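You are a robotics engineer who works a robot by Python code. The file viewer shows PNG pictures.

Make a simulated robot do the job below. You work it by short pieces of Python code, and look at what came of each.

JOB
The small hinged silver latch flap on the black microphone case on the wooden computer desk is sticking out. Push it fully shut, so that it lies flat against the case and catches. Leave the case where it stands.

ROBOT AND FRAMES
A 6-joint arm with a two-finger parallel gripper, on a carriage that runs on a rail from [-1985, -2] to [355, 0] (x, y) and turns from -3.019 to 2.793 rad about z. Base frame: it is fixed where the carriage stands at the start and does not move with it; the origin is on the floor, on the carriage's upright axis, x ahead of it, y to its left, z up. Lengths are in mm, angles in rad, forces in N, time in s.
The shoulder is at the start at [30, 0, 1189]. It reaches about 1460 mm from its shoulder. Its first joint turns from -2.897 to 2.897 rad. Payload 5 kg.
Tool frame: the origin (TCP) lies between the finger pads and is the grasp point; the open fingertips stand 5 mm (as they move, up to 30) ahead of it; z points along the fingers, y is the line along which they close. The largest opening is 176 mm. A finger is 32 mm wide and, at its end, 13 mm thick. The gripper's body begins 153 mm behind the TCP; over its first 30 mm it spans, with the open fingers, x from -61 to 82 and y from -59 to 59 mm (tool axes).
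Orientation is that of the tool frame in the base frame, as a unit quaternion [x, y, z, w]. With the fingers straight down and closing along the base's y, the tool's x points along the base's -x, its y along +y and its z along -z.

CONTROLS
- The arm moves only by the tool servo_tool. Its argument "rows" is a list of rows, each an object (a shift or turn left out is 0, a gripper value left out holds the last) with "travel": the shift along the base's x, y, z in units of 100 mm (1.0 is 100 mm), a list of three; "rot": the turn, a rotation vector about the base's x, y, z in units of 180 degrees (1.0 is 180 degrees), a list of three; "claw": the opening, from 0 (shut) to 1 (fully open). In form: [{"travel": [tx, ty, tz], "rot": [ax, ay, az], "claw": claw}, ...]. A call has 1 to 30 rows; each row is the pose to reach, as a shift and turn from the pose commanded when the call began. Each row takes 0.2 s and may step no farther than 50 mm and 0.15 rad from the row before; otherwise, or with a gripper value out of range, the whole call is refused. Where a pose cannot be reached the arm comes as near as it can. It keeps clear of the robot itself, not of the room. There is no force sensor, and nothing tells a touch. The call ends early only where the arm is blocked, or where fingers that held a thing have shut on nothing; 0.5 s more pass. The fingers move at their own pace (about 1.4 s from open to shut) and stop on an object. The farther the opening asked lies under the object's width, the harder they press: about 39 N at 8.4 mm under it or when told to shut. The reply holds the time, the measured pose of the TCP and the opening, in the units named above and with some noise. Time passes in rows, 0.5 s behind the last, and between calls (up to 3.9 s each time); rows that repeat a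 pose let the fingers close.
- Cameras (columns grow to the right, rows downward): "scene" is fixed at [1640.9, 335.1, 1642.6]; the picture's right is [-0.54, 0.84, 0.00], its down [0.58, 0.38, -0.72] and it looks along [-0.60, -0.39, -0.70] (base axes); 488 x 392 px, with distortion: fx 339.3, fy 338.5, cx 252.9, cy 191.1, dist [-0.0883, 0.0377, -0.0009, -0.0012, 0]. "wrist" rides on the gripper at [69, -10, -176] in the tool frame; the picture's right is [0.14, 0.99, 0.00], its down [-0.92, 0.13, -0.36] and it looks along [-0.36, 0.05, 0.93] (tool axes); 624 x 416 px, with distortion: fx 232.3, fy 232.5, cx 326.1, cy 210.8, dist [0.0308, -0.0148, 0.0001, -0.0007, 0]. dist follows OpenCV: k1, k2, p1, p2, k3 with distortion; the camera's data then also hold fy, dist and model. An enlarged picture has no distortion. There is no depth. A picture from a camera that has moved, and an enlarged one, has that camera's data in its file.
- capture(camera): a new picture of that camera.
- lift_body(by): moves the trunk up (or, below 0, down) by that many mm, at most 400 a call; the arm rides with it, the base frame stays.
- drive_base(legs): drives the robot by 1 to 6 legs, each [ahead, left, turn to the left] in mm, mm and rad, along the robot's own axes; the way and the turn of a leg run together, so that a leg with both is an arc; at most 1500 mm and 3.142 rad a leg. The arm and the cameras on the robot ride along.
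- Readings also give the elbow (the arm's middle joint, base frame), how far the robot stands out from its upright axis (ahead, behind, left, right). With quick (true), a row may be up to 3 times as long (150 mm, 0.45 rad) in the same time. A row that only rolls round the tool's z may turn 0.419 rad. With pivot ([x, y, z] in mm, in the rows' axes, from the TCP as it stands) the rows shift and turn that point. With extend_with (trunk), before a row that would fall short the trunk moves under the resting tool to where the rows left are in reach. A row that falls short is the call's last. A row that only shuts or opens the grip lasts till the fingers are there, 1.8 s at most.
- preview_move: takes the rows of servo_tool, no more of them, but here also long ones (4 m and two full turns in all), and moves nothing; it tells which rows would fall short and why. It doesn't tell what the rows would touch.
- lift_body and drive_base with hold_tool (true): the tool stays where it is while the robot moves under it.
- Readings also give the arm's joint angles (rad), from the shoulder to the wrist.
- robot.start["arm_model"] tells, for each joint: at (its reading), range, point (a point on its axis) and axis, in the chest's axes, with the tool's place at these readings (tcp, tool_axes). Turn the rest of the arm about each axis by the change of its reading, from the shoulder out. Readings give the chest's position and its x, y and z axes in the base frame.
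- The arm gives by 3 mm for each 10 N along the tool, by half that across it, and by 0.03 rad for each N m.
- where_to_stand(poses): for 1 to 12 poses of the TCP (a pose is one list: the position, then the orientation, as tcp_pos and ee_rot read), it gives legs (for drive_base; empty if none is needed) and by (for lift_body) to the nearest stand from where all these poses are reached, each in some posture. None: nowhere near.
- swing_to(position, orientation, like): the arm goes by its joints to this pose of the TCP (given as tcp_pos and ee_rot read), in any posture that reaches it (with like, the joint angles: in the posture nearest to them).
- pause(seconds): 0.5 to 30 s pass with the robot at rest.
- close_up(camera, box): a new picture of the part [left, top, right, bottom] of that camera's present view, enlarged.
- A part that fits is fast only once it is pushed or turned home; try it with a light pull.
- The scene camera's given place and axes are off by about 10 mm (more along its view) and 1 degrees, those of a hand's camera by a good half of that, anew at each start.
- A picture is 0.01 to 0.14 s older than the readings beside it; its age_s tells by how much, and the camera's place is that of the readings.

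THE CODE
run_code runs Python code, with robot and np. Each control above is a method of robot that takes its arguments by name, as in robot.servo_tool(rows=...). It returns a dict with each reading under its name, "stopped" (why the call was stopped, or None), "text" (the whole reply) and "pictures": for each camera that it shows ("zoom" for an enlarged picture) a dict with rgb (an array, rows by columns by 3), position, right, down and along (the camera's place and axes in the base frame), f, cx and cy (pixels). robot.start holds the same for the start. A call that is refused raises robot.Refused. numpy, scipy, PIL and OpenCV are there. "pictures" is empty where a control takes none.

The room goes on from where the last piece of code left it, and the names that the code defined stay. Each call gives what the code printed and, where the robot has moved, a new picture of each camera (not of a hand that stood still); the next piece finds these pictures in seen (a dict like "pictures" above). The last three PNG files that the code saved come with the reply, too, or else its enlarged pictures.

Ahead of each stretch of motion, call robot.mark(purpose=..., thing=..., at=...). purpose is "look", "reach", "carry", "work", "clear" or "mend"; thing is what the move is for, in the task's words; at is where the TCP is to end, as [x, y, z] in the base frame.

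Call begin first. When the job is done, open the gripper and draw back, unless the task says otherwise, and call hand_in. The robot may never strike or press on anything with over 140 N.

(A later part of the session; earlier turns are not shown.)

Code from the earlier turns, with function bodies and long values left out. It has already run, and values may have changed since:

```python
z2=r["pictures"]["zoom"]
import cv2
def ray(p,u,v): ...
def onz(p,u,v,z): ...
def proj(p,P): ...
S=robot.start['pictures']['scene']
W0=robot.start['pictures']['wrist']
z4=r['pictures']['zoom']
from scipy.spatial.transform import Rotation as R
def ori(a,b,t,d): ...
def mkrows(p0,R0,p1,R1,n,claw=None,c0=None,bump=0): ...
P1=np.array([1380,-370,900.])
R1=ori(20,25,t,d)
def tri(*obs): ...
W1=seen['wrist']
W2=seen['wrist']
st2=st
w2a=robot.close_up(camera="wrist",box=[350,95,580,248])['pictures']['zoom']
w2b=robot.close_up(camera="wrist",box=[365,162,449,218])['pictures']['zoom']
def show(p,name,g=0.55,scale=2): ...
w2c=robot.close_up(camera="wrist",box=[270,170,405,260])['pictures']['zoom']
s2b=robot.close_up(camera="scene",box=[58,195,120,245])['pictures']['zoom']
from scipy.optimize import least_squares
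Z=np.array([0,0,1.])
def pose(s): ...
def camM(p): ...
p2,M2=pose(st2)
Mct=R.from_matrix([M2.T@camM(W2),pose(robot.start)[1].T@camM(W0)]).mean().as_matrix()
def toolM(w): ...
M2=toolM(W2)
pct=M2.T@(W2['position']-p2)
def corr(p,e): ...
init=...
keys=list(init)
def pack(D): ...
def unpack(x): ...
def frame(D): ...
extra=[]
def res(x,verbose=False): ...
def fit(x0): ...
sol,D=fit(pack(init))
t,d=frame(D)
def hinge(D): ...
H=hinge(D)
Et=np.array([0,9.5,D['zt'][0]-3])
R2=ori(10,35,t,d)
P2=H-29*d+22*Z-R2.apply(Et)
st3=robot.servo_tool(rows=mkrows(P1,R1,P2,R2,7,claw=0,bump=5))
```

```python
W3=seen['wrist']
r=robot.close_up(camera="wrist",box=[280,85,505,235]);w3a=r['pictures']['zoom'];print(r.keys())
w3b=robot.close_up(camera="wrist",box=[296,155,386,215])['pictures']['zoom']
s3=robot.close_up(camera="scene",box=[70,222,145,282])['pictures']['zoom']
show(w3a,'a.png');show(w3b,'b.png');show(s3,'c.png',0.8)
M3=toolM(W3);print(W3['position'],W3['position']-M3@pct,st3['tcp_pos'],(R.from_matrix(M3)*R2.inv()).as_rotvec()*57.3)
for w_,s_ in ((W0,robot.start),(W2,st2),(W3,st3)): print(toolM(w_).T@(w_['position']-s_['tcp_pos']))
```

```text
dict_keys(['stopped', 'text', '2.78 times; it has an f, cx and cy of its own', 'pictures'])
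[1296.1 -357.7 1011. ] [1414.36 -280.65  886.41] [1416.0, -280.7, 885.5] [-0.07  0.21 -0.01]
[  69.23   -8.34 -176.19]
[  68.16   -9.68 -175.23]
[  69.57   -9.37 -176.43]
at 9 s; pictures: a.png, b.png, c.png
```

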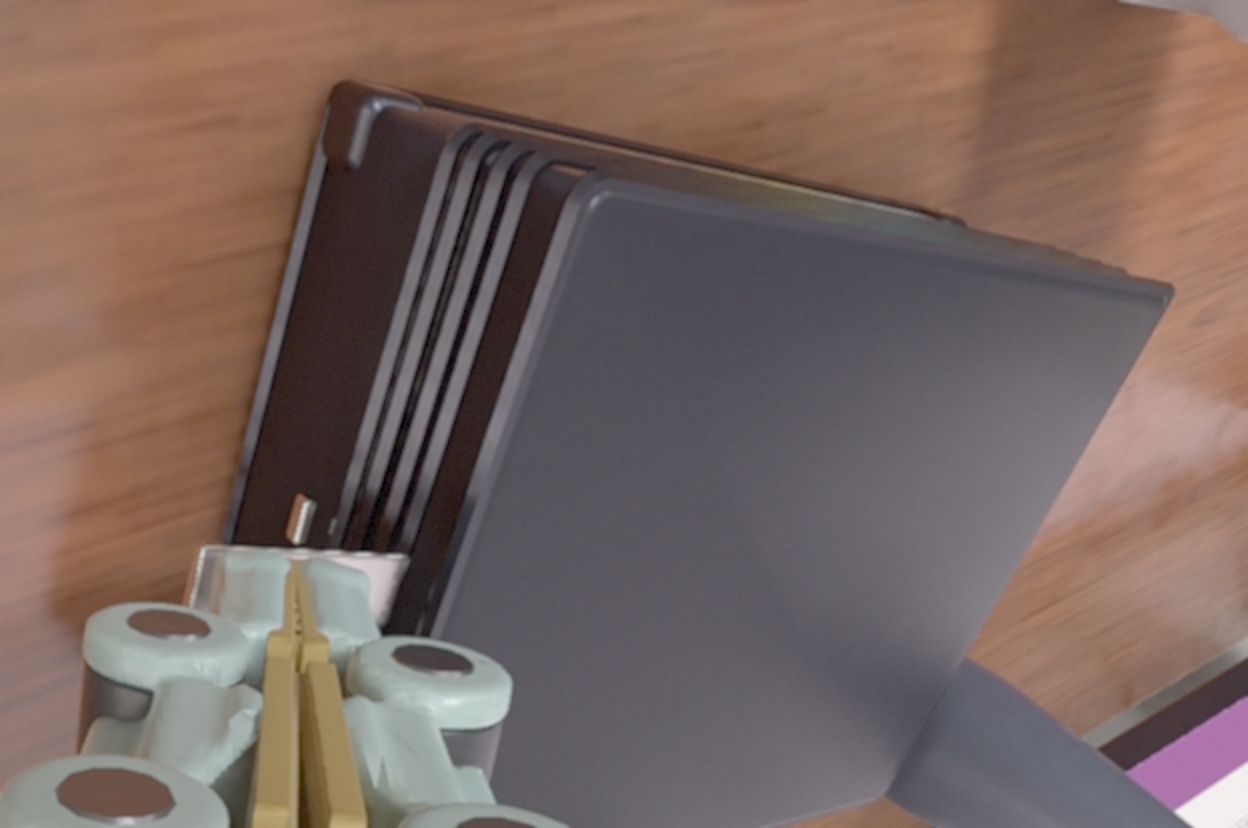

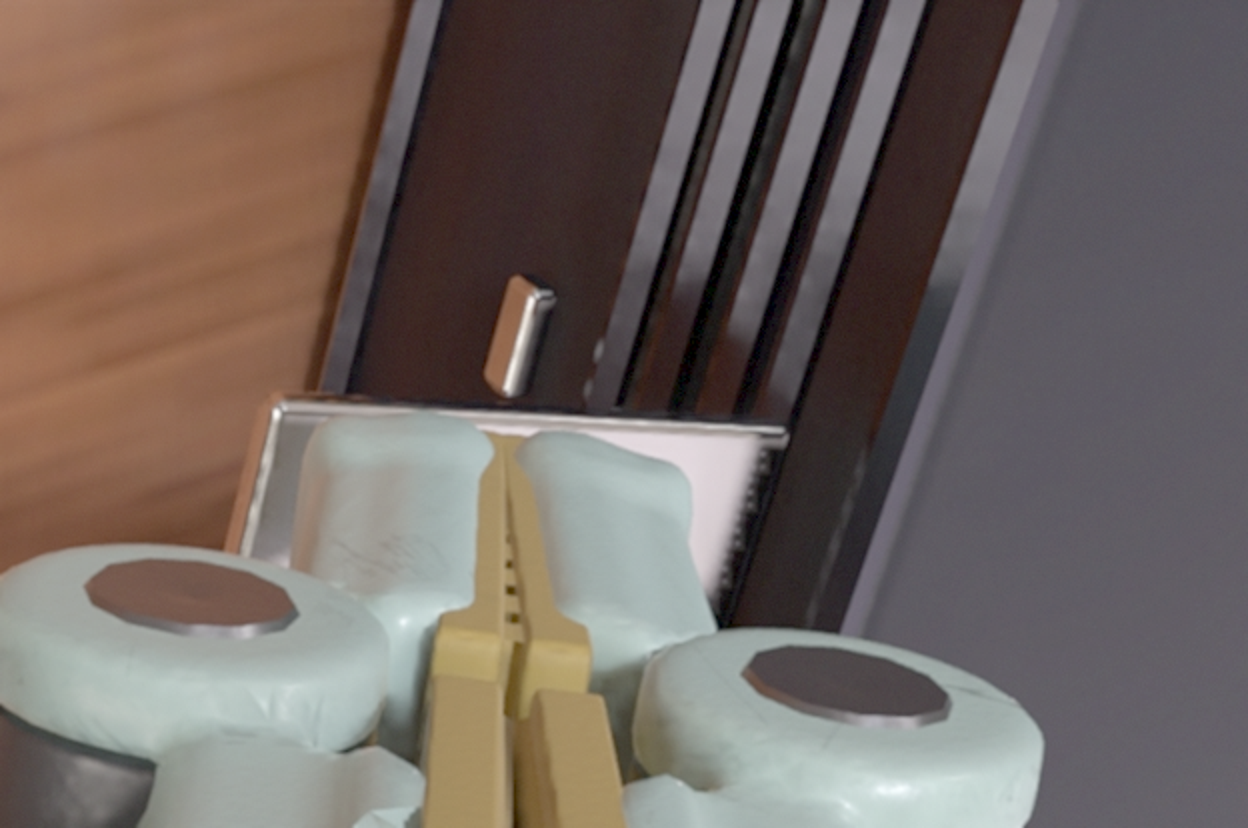

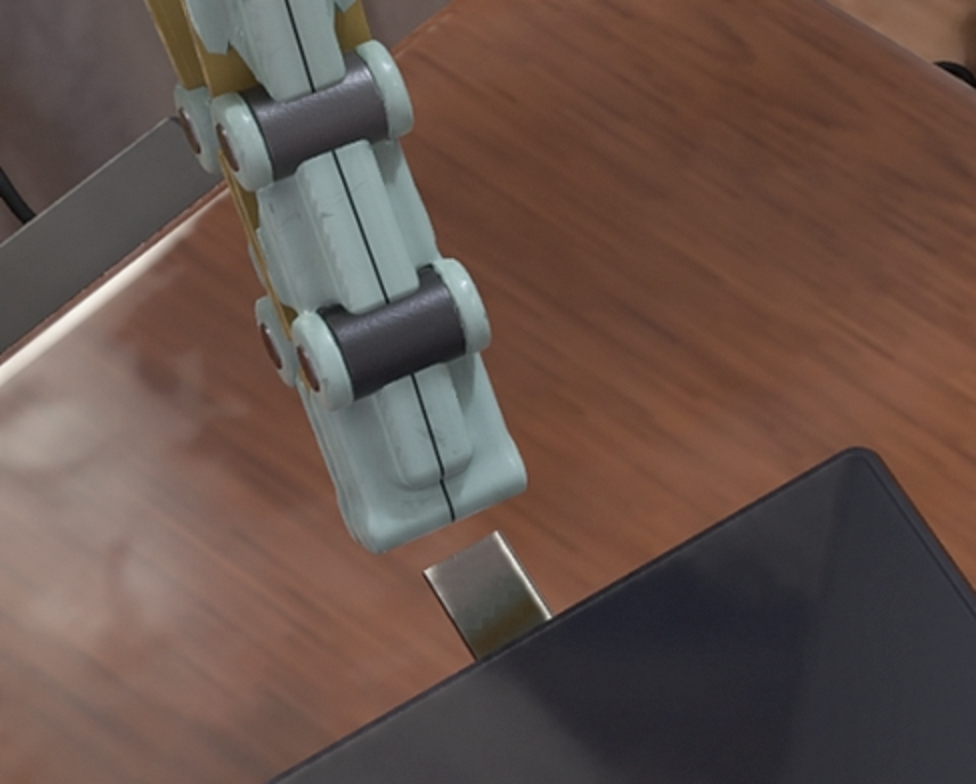

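```python
p3=W3['position']-M3@pct
init2={k:D[k] for k in keys};init2['e3']=np.zeros(6);init=init2;keys=list(init)
def moved(p,c,e):
    Rr=R.from_rotvec(np.radians(e[3:])).as_matrix();q=dict(p);q['position']=c+e[:3]+Rr@(p['position']-c)
    for k in ('right','down','along'):q[k]=Rr@p[k]
    return q
def ex3(D,ob,out):
    e=D['e3'];out.append(e/[1,1,1,.15,.15,.15]);Rr=R.from_rotvec(np.radians(e[3:])).as_matrix()
    a=moved(w3a,p3,e);b=moved(w3b,p3,e);h=lambda *a:np.array(a)/2
    T=lambda v:p3+e[:3]+Rr@M3@np.array(v,float)
    t,d=frame(D);C=D['C'];w,l,hh=D['dim'];H=hinge(D);L,fw,an=D['fl'];tip=H+L*(-d*np.cos(an)-Z*np.sin(an))
    ob(a,'w',C,h(589,176),2.5,'3c0');ob(a,'w',C+l*d,h(1176,286),2,'3c2');ob(a,'w',C-hh*Z,h(340,82),4,'3b0')
    ob(b,'w',H-fw/2*t,h(789,431),2,'3h0');ob(b,'w',tip-fw/2*t,h(278,403),2,'3t0')
    ob(b,'w',C+D['H'][0]*t-D['kp'][0]*d-D['kp'][1]*Z,h(510,335),2,'3keeper')
    xp,y1,z1_,y2,z2_=D['pin']
    for v,uv in [((-xp,y1,z1_),(308,366)),((-xp,-y1,z1_),(270,347)),((-xp,y2,z2_),(228,147)),((-xp,-y2,z2_),(189,132))]:
        ob(s3,'s',T(v),h(*uv),1,'3finger')
extra[:]=[ex3]
sol,D=fit(pack(init));_=res(sol.x,True);print(hinge(D),H)
```

```text
ew [-1.69 -0.13 -3.03  0.07 -0.43 -0.16] +- [0.41 1.57 3.34 0.24 0.15 0.2 ]
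es [ 1.66  0.98 -0.14 -0.17  0.89 -0.42] +- [5.22 5.34 5.97 0.27 0.27 0.23]
pin [ 17.03  16.95 -22.44  18.16 -72.14] +- [0.35 0.23 3.72 0.25 3.63]
zt [21.36] +- [3.86]
C [1357.33 -210.91  863.51] +- [1.49 1.84 3.19]
yaw [0.3] +- [0.]
dim [156.83 217.05  67.15] +- [1.34 1.93 1.83]
H [78.6   2.56  8.66] +- [0.77 0.91 0.84]
fl [40.55 17.54  0.18] +- [0.6  0.37 0.02]
kp [ 1.91 42.83] +- [0.91 1.01]
X0 [843.77 -11.92 268.75] +- [ 5.2  5.9 14.5]
X1 [542.52  -0.73  29.2 ] +- [ 8.24  8.35 22.14]
X2 [1357.31   57.84  958.42] +- [3.47 3.56 5.41]
X3 [1333.07   10.64  935.61] +- [3.34 3.63 5.54]
X4 [1236.93 -456.03  786.03] +- [3.98 7.43 7.68]
e3 [ 0.78 -0.09 -0.87 -0.08 -0.2  -0.08] +- [0.5  0.76 0.5  0.15 0.23 0.14]
cost 13.009086334473704
finger w [0.11 0.51]
finger w [0.13 0.64]
finger w [ 0.08 -0.19]
finger w [ 0.02 -0.44]
finger w [-0.65 -0.53]
finger s [ 0.29 -0.58]
finger s [-0.06  0.85]
finger s [0.67 0.09]
finger s [0.17 0.01]
finger s [2.15 0.31]
finger s [-4.21 -2.66]
c0 s [-5.48 -1.17]
c0 w [3.08 0.77]
c1 s [1.24 2.56]
c1 w [-0.7  -0.84]
c2 s [ 1.7  -0.07]
c2 w [-0.25  1.23]
b2 s [ 3.75 -7.15]
b0 w [ 0.83 -1.15]
b1 w [-2.44  1.55]
h0 w [ 0.27 -0.86]
h1 w [4.61 0.7 ]
t0 w [-0.36 -0.89]
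t1 w [-0.26 -0.45]
t0 s [ 0.3  -0.77]
t1 s [-0.34  0.44]
keeper w [ 0.09 -0.64]
X0 s [0.36 0.32]
X0 w [-0.38  0.02]
X0 w [-0.05 -0.07]
X1 s [-0.53 -0.36]
X1 w [0.56 0.04]
X2 s [0.43 0.47]
X2 w [-0.51 -0.05]
X3 s [0.06 0.07]
X3 w [-0.07 -0.01]
X4 s [-0. -0.]
X4 w [0. 0.]
3c0 w [-1.14 -0.82]
3c2 w [-0.44  0.62]
3b0 w [-1.05 -0.29]
3h0 w [-1.19  0.39]
3t0 w [0.72 1.22]
3keeper w [-0.06  0.73]
3finger s [-0.37  1.05]
3finger s [-0.19 -0.27]
3finger s [-0.66  0.03]
3finger s [-0.21 -0.62]
[1431.78 -236.26  854.86] [1432.36 -236.28  853.26]
at 9 s; pictures: none, as the robot has not moved
```

```python
t,d=frame(D);H=hinge(D);Et=np.array([0,9.5,D['zt'][0]-3])
def tcp_at(th,r=31,off=4.5):
    th=np.radians(th);u=-d*np.cos(th)-Z*np.sin(th);n=-d*np.sin(th)+Z*np.cos(th)
    return H+r*u+off*n-R2.apply(Et)
Pa=tcp_at(0)
pts=[P2+(Pa-P2)*s for s in (0.25,0.6,1.0)]+[tcp_at(th) for th in (11,22,32,42,51,60,68,74,78)]
print(np.array(pts))
robot.mark(purpose="work",thing="silver latch flap on the microphone case",at=tcp_at(90).tolist())
st4=robot.servo_tool(rows=[{"travel":((p-P2)/100).tolist(),"claw":0} for p in pts]);Pc=pts[-1];print(st4['text'])
w4a=robot.close_up(camera="wrist",box=[280,65,535,235])['pictures']['zoom']
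w4b=robot.close_up(camera="wrist",box=[315,160,405,220])['pictures']['zoom']
s4=robot.close_up(camera="scene",box=[70,222,145,282])['pictures']['zoom']
show(w4a,'a.png');show(w4b,'b.png');show(s4,'c.png',0.8)
```

```text
[[1416.2  -282.36  882.05]
 [1416.02 -282.63  875.87]
 [1415.82 -282.95  868.8 ]
 [1415.74 -283.22  862.8 ]
 [1415.99 -282.4   856.86]
 [1416.5  -280.72  851.69]
 [1417.26 -278.21  846.9 ]
 [1418.15 -275.3   843.04]
 [1419.2  -271.85  839.71]
 [1420.25 -268.39  837.25]
 [1421.1  -265.6   835.74]
 [1421.69 -263.67  834.92]]
time: 12.3
tcp_pos: [1421.1, -261.4, 834.5]
ee_rot: [0.114, 0.943, 0.286, 0.126]
width: 0.2
joint angles: [0.429, 1.257, 0.0, 0.956, 0.768, 1.011, -0.639]
elbow: [953.5, -262.6, 1347.4]
joints allow a turn about the tool's z of: [3.665, -2.269]
trunk travel left (down, up): [-156.0, 194.0]
robot x, y, heading: [350.8, -0.3, -0.001]
stands out: [1097.0, 2566.0, 365.0, 502.0]
chest position: [350.0, 0.8, 1190.3]
chest axes: [[1.0, 0.0, 0.0], [0.0, 1.0, 0.0], [0.0, 0.0, 1.0]]
at 12 s; pictures: scene, wrist, a.png, b.png, c.png
```

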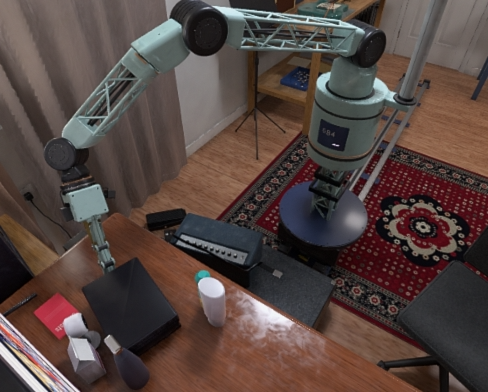

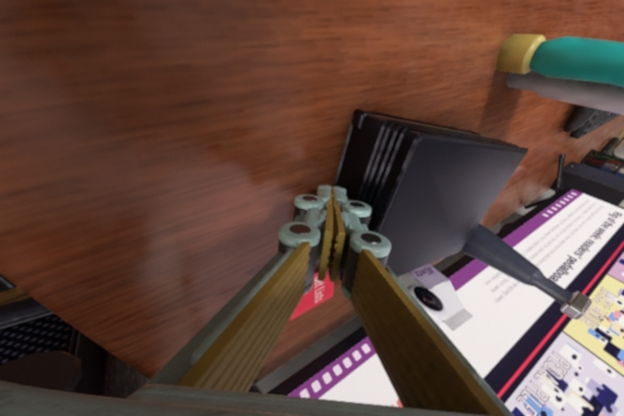

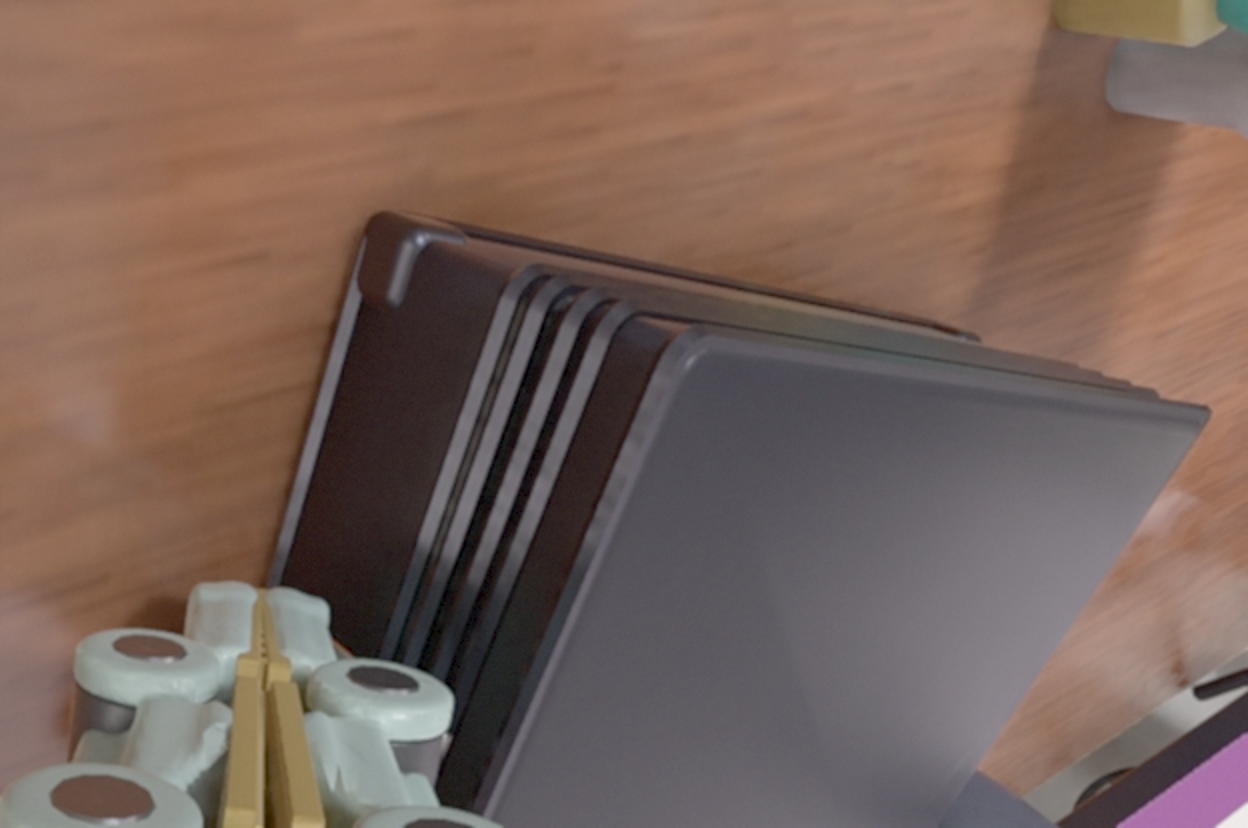

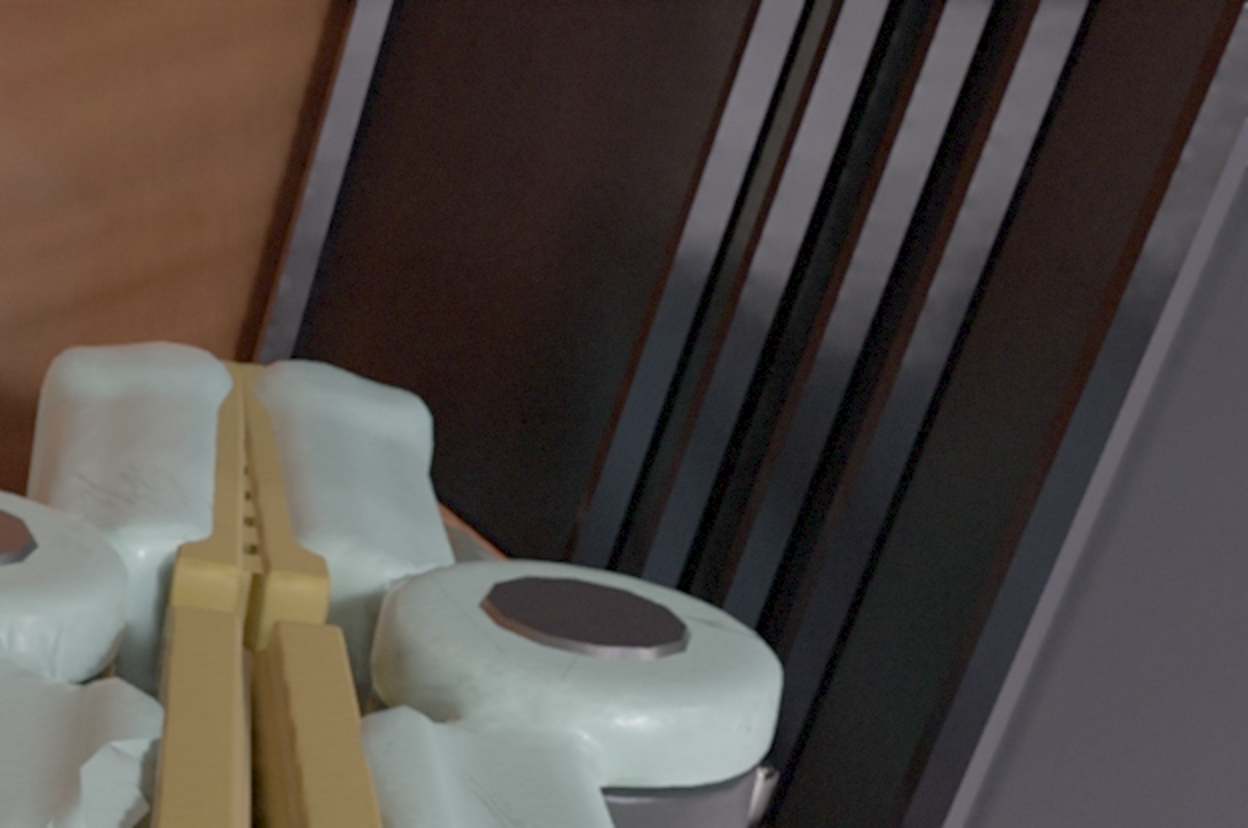

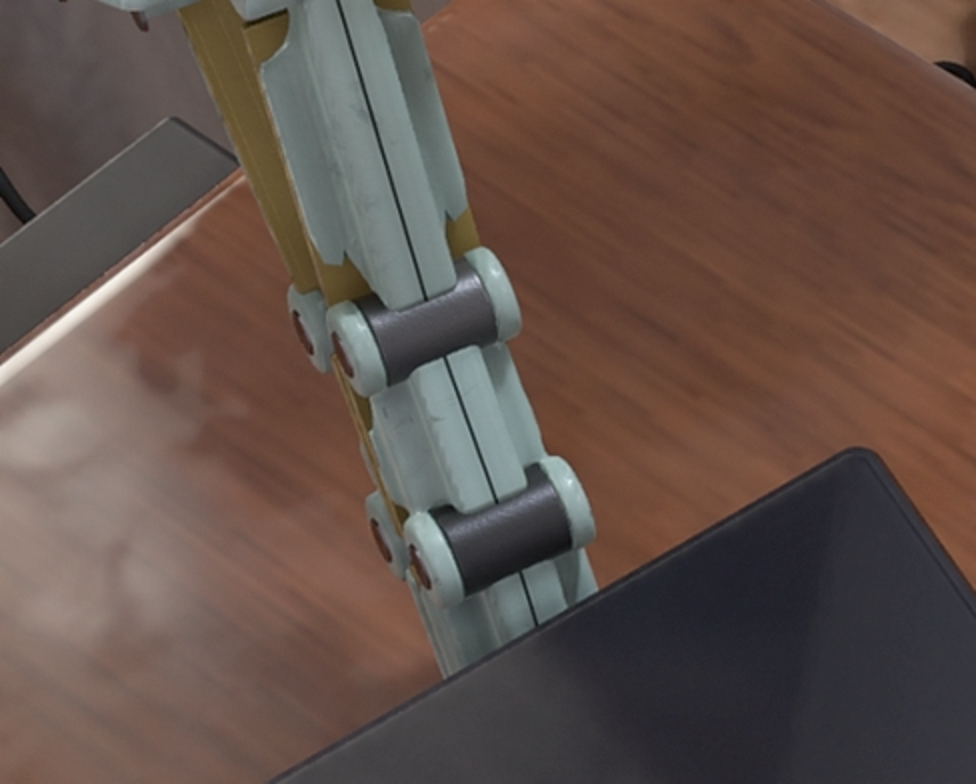

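```python
def flapedge(w):
    q=corr(w,D['ew']);L,fw,an=D['fl'];r0=proj(q,H-fw/2*t)*2;print('root',r0)
    for th in (70,75,80,85,90,95):
        a=np.radians(th);e=proj(q,H-fw/2*t+L*(-d*np.cos(a)-Z*np.sin(a)))*2
        print(th,e,np.degrees(np.arctan2(*(r0-e)[::-1])))
flapedge(w4b)
print('seen',np.degrees(np.arctan2(768-503,766-440)),np.degrees(np.arctan2(558-503,505-440)))
def edgepos(s):
    # sub-pixel row of the case's top edge (latch side), right of the fingers
    a=s['rgb'][:,:,0].astype(float)-s['rgb'][:,:,2];out=[]
    for c in range(320,410):
        r0=int(round(295-(c-300)*0.56));col=a[r0-25:r0+25,c];hi=np.median(col[:12]);lo=np.median(col[-8:])
        m=(hi+lo)/2;i=np.argmax(col<m);out.append(r0-25+i-(m-col[i])/(col[i-1]-col[i]))
    return np.mean(out)
print(edgepos(s3),edgepos(s4))
q=corr(s4,D['es']);dv=proj(q,D['C']+d)-proj(q,D['C']);ppm=dv[1]+0.56*dv[0];print('px per mm',ppm)
print(proj(corr(w4a,D['ew']),D['C'])*2)
```

```text
root [796.37 774.85]
70 [256.44 480.96] 28.559740808663648
75 [288.48 470.07] 30.96809377313824
80 [323.22 461.51] 33.51443369427113
85 [360.37 455.25] 36.242549918689235
90 [399.67 451.25] 39.205369268942526
95 [440.87 449.46] 42.46807618509741
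seen 39.107089639836396 40.23635830927382
257.19184790680407 257.2735056663991
px per mm 2.0514669129644587
[685.91 333.05]
at 12 s; pictures: none, as the robot has not moved
```

```python
e0=edgepos(s3)
def push(mm,n,dz=0):
    global Pc
    v=d*mm+Z*dz
    robot.mark(purpose="work",thing="silver latch flap on the microphone case",at=(Pc+v).tolist())
    s=robot.servo_tool(rows=[{"travel":(v*(i+1)/n/100).tolist(),"claw":0} for i in range(n)]);Pc=Pc+v
    print(s['stopped'],s['tcp_pos'],Pc,s['joint angles'])
    return s
st5=push(6,5,-0.7)
w5a=robot.close_up(camera="wrist",box=[280,65,535,235])['pictures']['zoom']
w5b=robot.close_up(camera="wrist",box=[315,160,405,220])['pictures']['zoom']
s5=robot.close_up(camera="scene",box=[70,222,145,282])['pictures']['zoom']
print('case shift mm',(edgepos(s5)-e0)/ppm)
show(w5a,'a.png');show(w5b,'b.png');show(s5,'c.png',0.8)
```

```text
None [1424.6, -258.2, 833.2] [1423.44 -257.93  834.22] [0.426, 1.255, 0.0, 0.962, 0.771, 1.004, -0.641]
case shift mm 0.04312818743201806
at 14 s; pictures: scene, wrist, a.png, b.png, c.png
```

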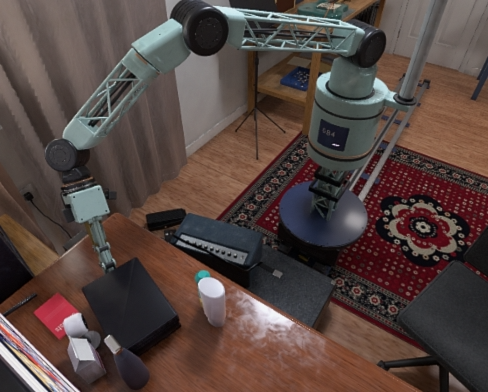

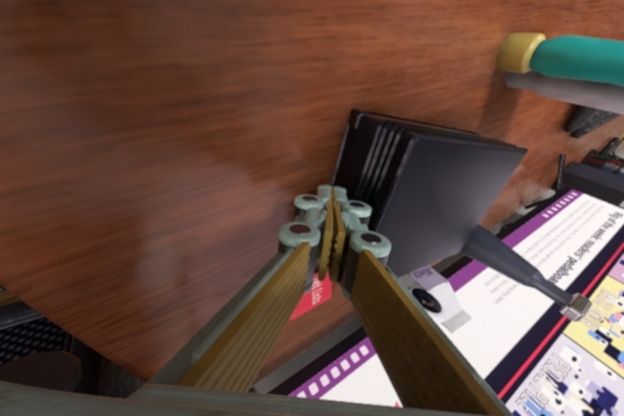

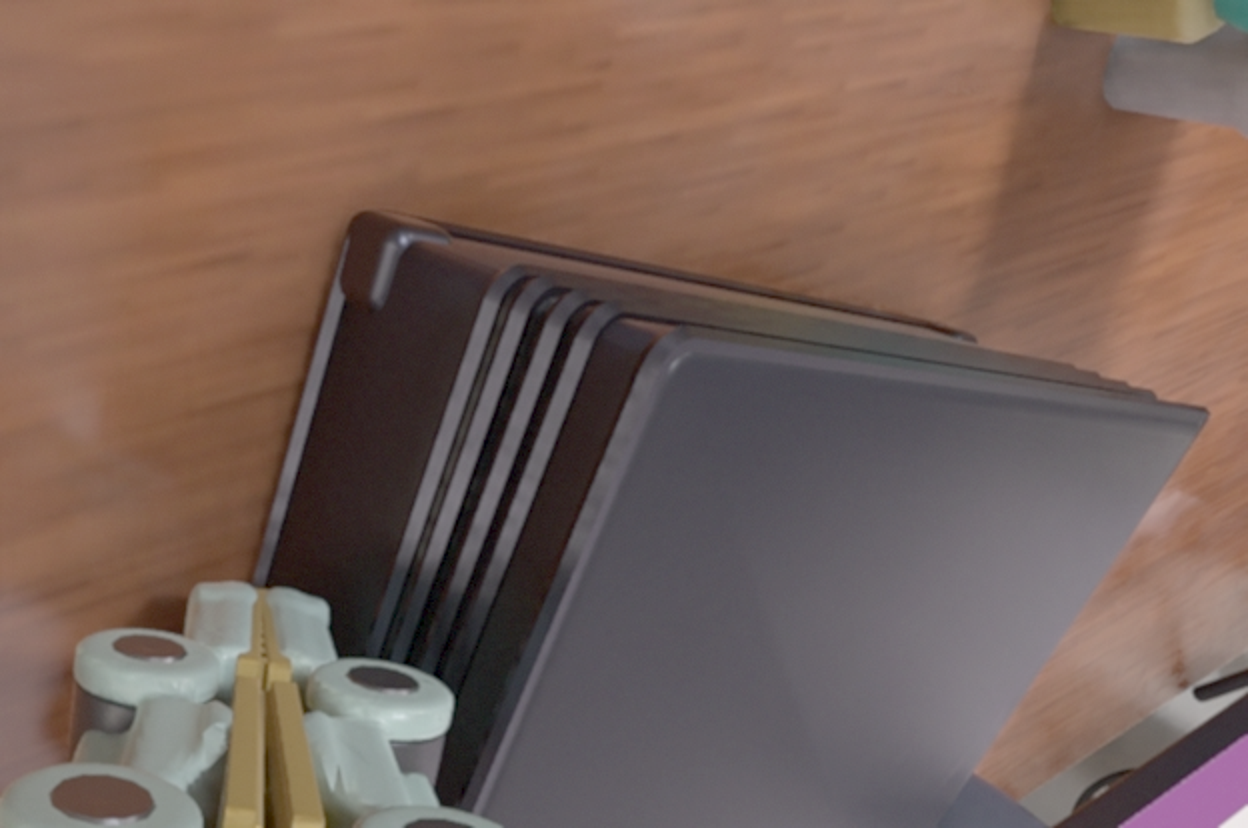

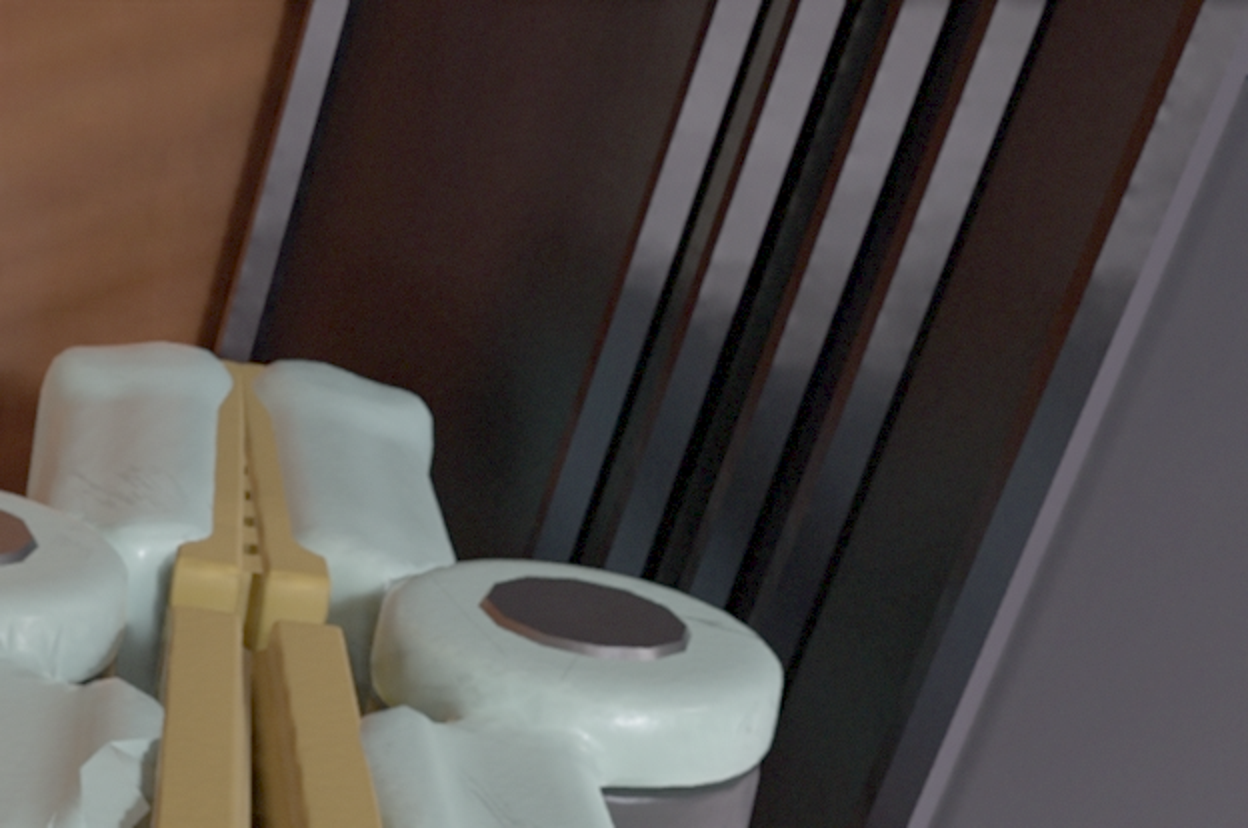

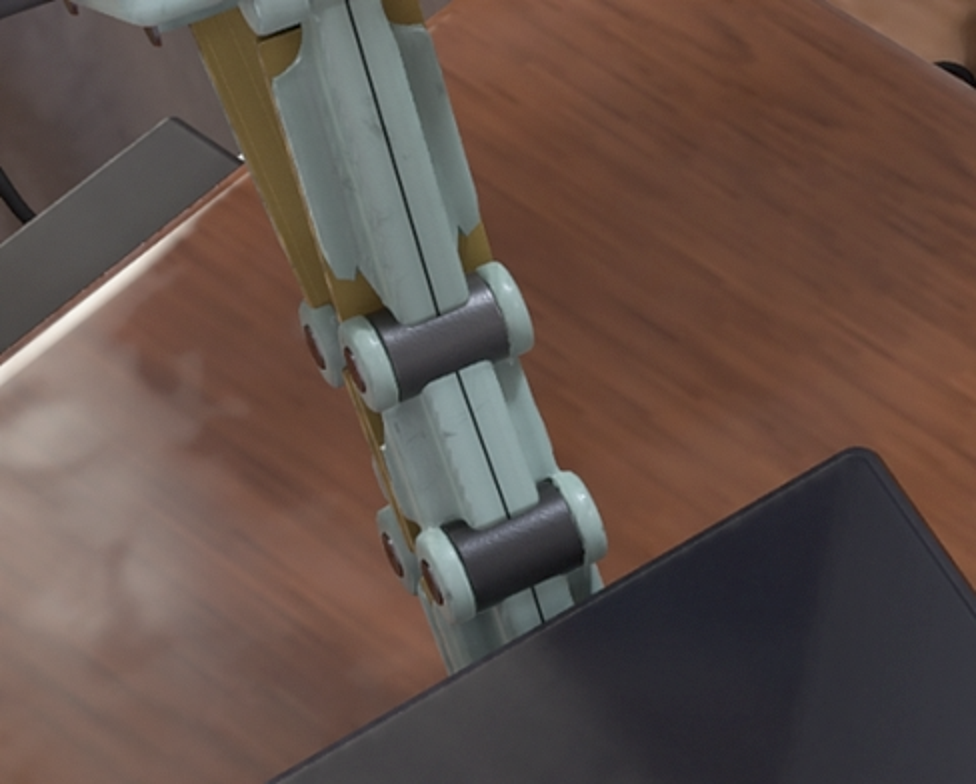

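```python
st6=push(2.5,3)
w6b=robot.close_up(camera="wrist",box=[315,160,405,220])['pictures']['zoom']
s6=robot.close_up(camera="scene",box=[70,222,145,282])['pictures']['zoom']
print('case shift mm',(edgepos(s6)-e0)/ppm)
def shift(a,b,box):
    l,t_,r_,b_=box;A=cv2.cvtColor(a['rgb'],cv2.COLOR_RGB2GRAY).astype(np.float32);B=cv2.cvtColor(b['rgb'],cv2.COLOR_RGB2GRAY).astype(np.float32)
    m=cv2.matchTemplate(B,A[t_:b_,l:r_],cv2.TM_CCOEFF_NORMED);y,x=np.unravel_index(m.argmax(),m.shape)
    f=lambda a,b,c:0.5*(a-c)/(a-2*b+c)
    return np.array([x+f(*m[y,x-1:x+2])-l,y+f(*m[y-1:y+2,x])-t_])
print('finger px',shift(s4,s5,(205,235,285,285)),shift(s4,s6,(205,235,285,285)),'per mm',dv)
show(w6b,'b.png');show(s6,'c.png',0.8)
```

```text
None [1425.0, -255.6, 833.2] [1424.17 -255.54  834.22] [0.422, 1.255, 0.0, 0.96, 0.77, 1.002, -0.637]
case shift mm 2.2358419701625647
finger px [6.11 7.67] [ 6.94 12.21] per mm [1.05 1.47]
at 14 s; pictures: scene, wrist, b.png, c.png
```

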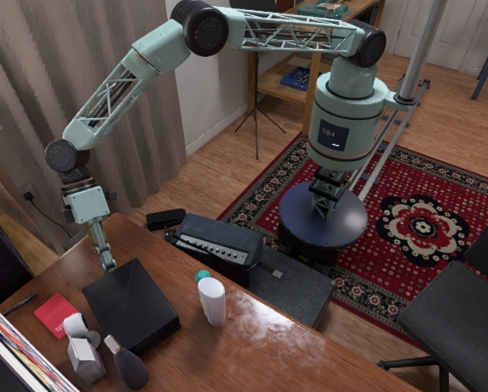

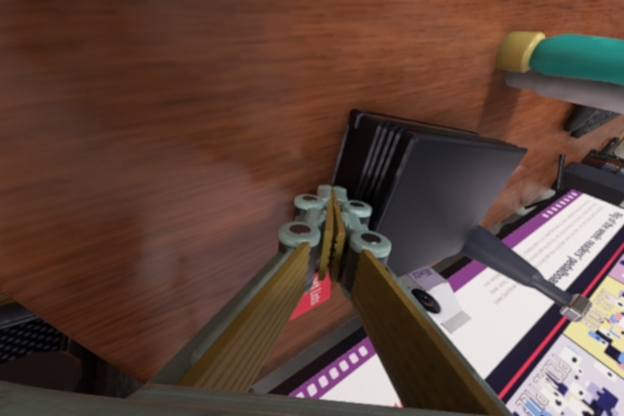

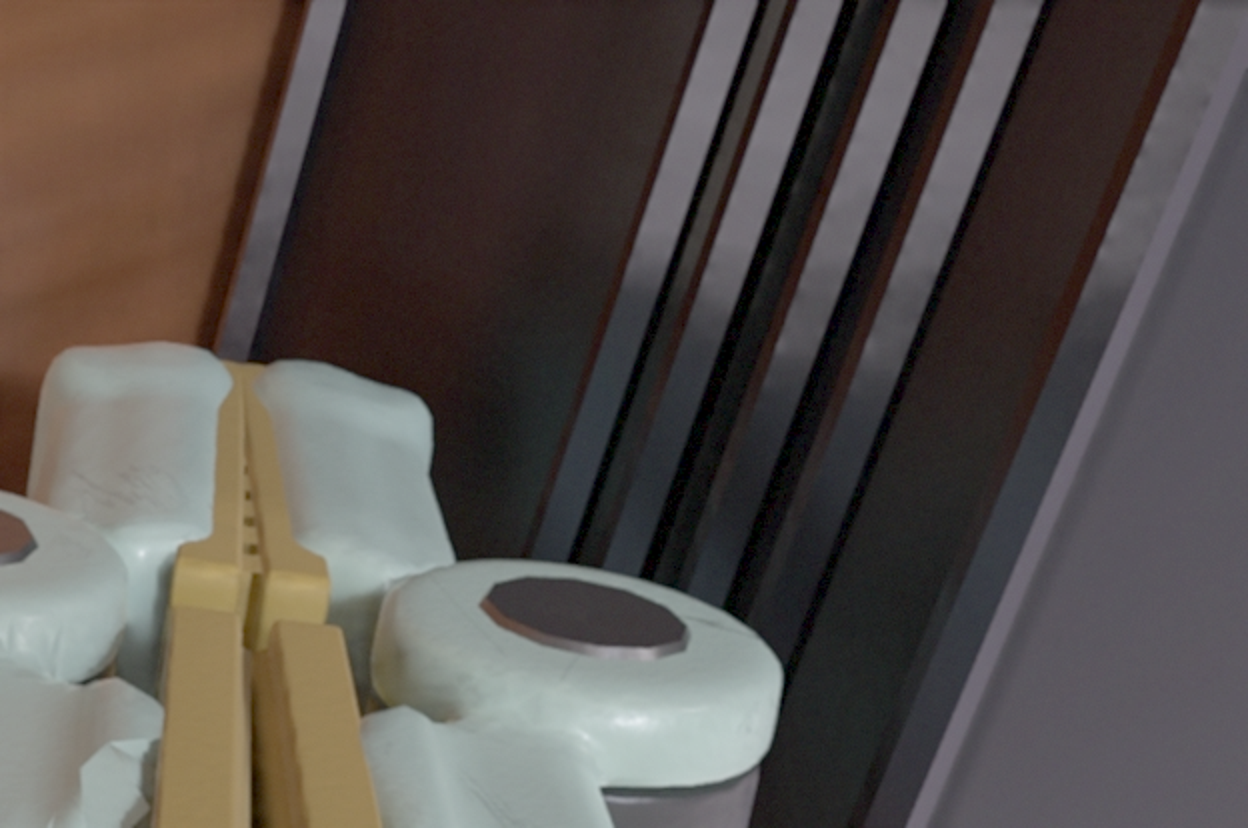

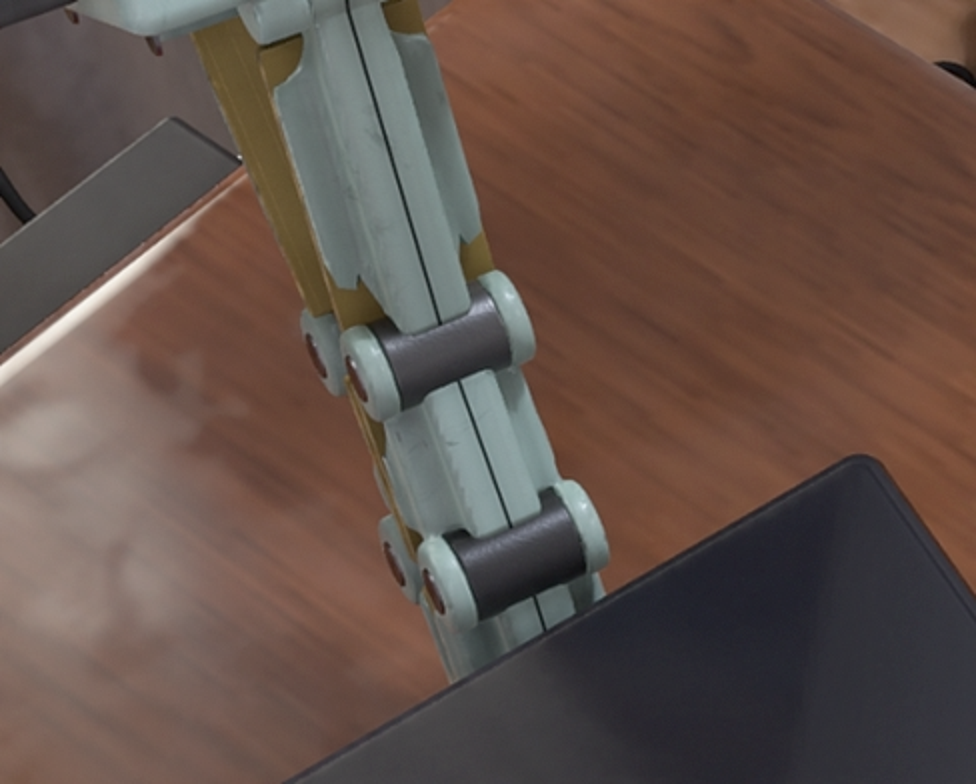

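```python
v=-50*d-45*t+15*Z
robot.mark(purpose="clear",thing="silver latch flap on the microphone case",at=(Pc+v).tolist())
rows=[]
for i in range(1,7):
    u=i/6;s=0.5*u+0.5*(3*u*u-2*u**3)
    rows.append({"travel":((-50*d*s+(-45*t+15*Z)*s*s)/100).tolist(),"claw":0})
st7=robot.servo_tool(rows=rows);Pc=Pc+v;print(st7['text'])
w7a=robot.close_up(camera="wrist",box=[320,110,560,270])['pictures']['zoom']
c=proj(corr(robot.capture(camera="wrist")['pictures']['wrist'],D['ew']),H+2.2*d-20*Z);print(c)
w7b=robot.close_up(camera="wrist",box=[int(c[0]-39),int(c[1]-26),int(c[0]+39),int(c[1]+26)])['pictures']['zoom']
s7=robot.close_up(camera="scene",box=[70,222,145,282])['pictures']['zoom']
print('case shift mm',(edgepos(s7)-e0)/ppm)
show(w7a,'a.png');show(w7b,'b.png');show(s7,'c.png',0.8)
```

```text
time: 16.1
tcp_pos: [1366.3, -289.0, 847.3]
ee_rot: [0.115, 0.943, 0.285, 0.129]
width: 0.2
joint angles: [0.478, 1.175, 0.0, 1.131, 0.803, 0.967, -0.752]
elbow: [926.7, -283.1, 1400.0]
joints allow a turn about the tool's z of: [3.665, -2.269]
trunk travel left (down, up): [-156.0, 194.0]
robot x, y, heading: [350.8, -0.3, -0.001]
stands out: [1041.0, 2566.0, 365.0, 526.0]
chest position: [350.2, 0.7, 1190.3]
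chest axes: [[1.0, 0.0001, -0.0002], [-0.0001, 1.0, 0.0], [0.0002, 0.0, 1.0]]
[365.01 235.19]
case shift mm 2.289600824030277
at 16 s; pictures: scene, wrist, a.png, b.png, c.png
```

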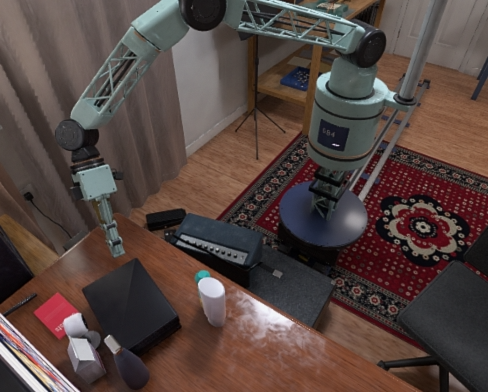

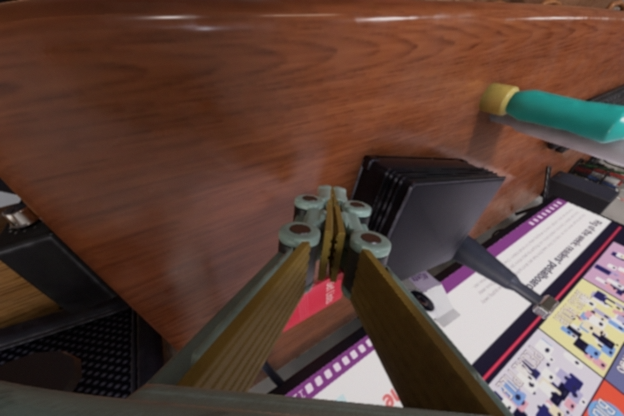

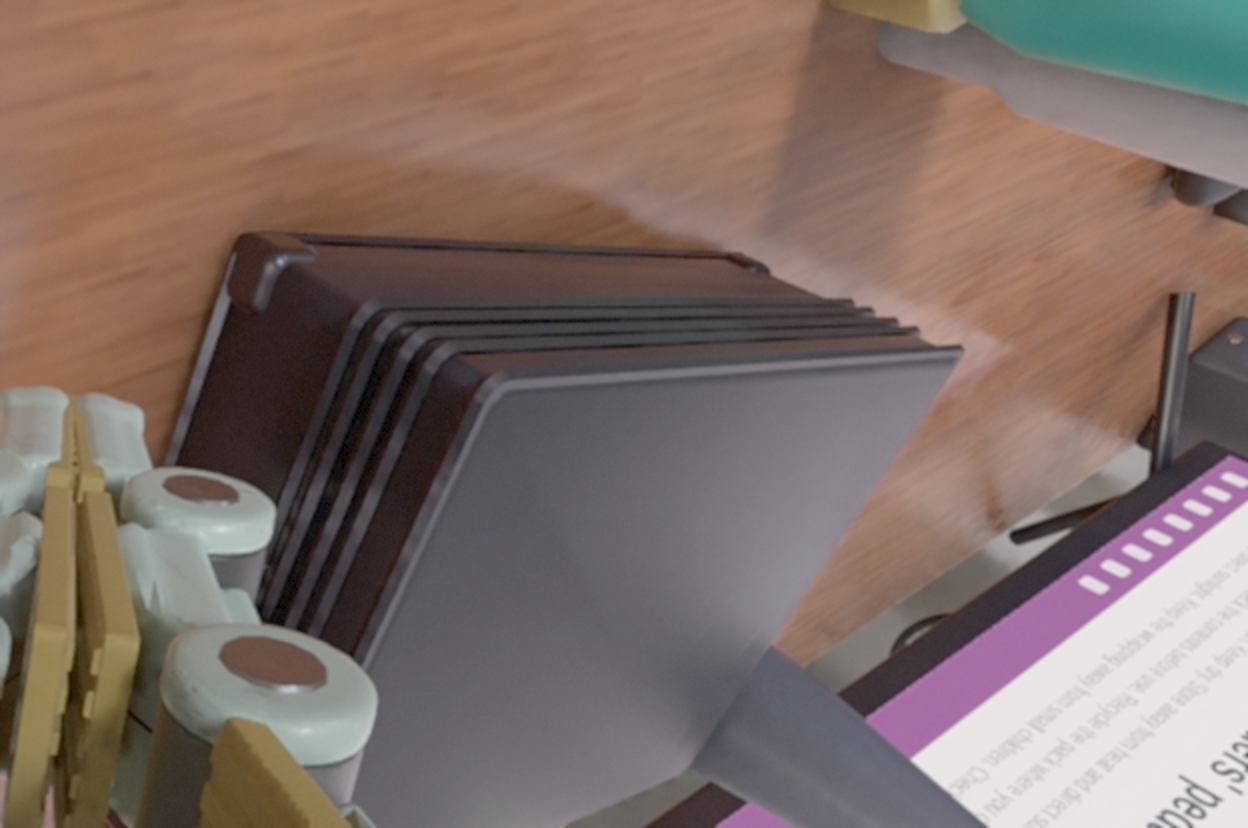

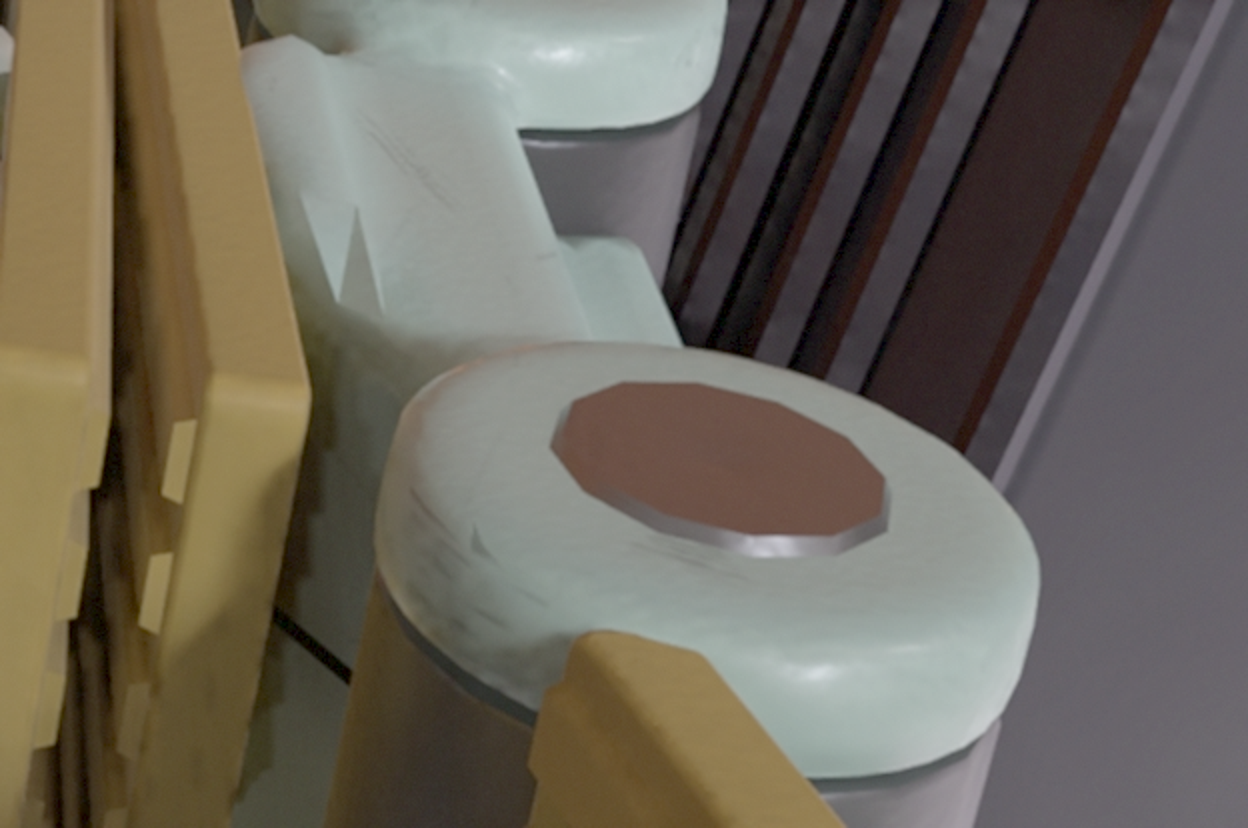

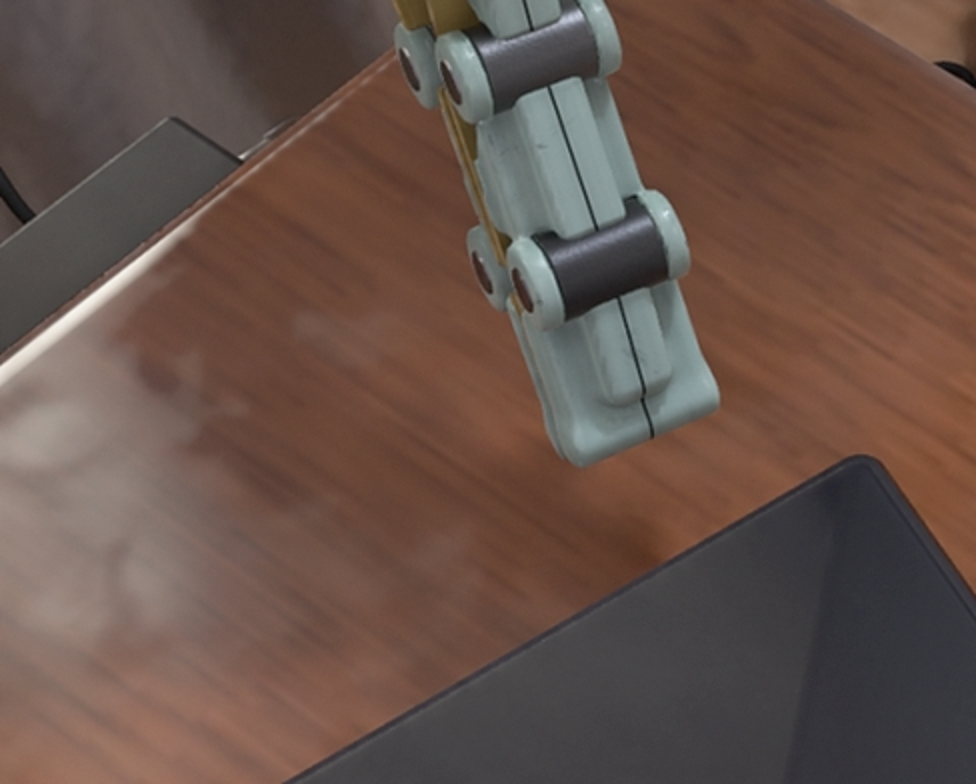

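```python
v=-25*d+85*Z
q=corr(seen['wrist'],D['ew']);q['position']=q['position']+v;print('flap will be at',proj(q,H-20*Z))
robot.mark(purpose="clear",thing="silver latch flap on the microphone case",at=(Pc+v).tolist())
rows=mkrows(Pc,R2,Pc+v,R2,9)
for r_,c_ in zip(rows,(0,0.1,0.25,0.42,0.6,0.78,0.92,1,1)):r_['claw']=c_
st8=robot.servo_tool(rows=rows);Pc=Pc+v;print(st8['text'])
W8=robot.capture(camera="wrist")['pictures']['wrist']
c=proj(corr(W8,D['ew']),H+2.2*d-20*Z);print(c)
w8a=robot.close_up(camera="wrist",box=[int(c[0]-105),int(c[1]-70),int(c[0]+105),int(c[1]+70)])['pictures']['zoom']
w8b=robot.close_up(camera="wrist",box=[int(c[0]-39),int(c[1]-26),int(c[0]+39),int(c[1]+26)])['pictures']['zoom']
show(w8a,'a.png');show(w8b,'b.png')
```

```text
flap will be at [338.4  197.22]
time: 18.2
tcp_pos: [1358.8, -314.2, 935.0]
ee_rot: [0.115, 0.944, 0.283, 0.126]
width: 176.1
joint angles: [0.501, 1.093, 0.0, 1.119, 0.745, 1.045, -0.684]
elbow: [904.0, -287.7, 1450.7]
joints allow a turn about the tool's z of: [3.665, -2.269]
trunk travel left (down, up): [-156.0, 194.0]
robot x, y, heading: [350.8, -0.3, -0.001]
stands out: [1040.0, 2566.0, 365.0, 551.0]
chest position: [350.0, 0.7, 1190.3]
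chest axes: [[1.0, 0.0, 0.0], [0.0, 1.0, 0.0001], [0.0, -0.0001, 1.0]]
[339.64 196.32]
at 18 s; pictures: scene, wrist, a.png, b.png
```

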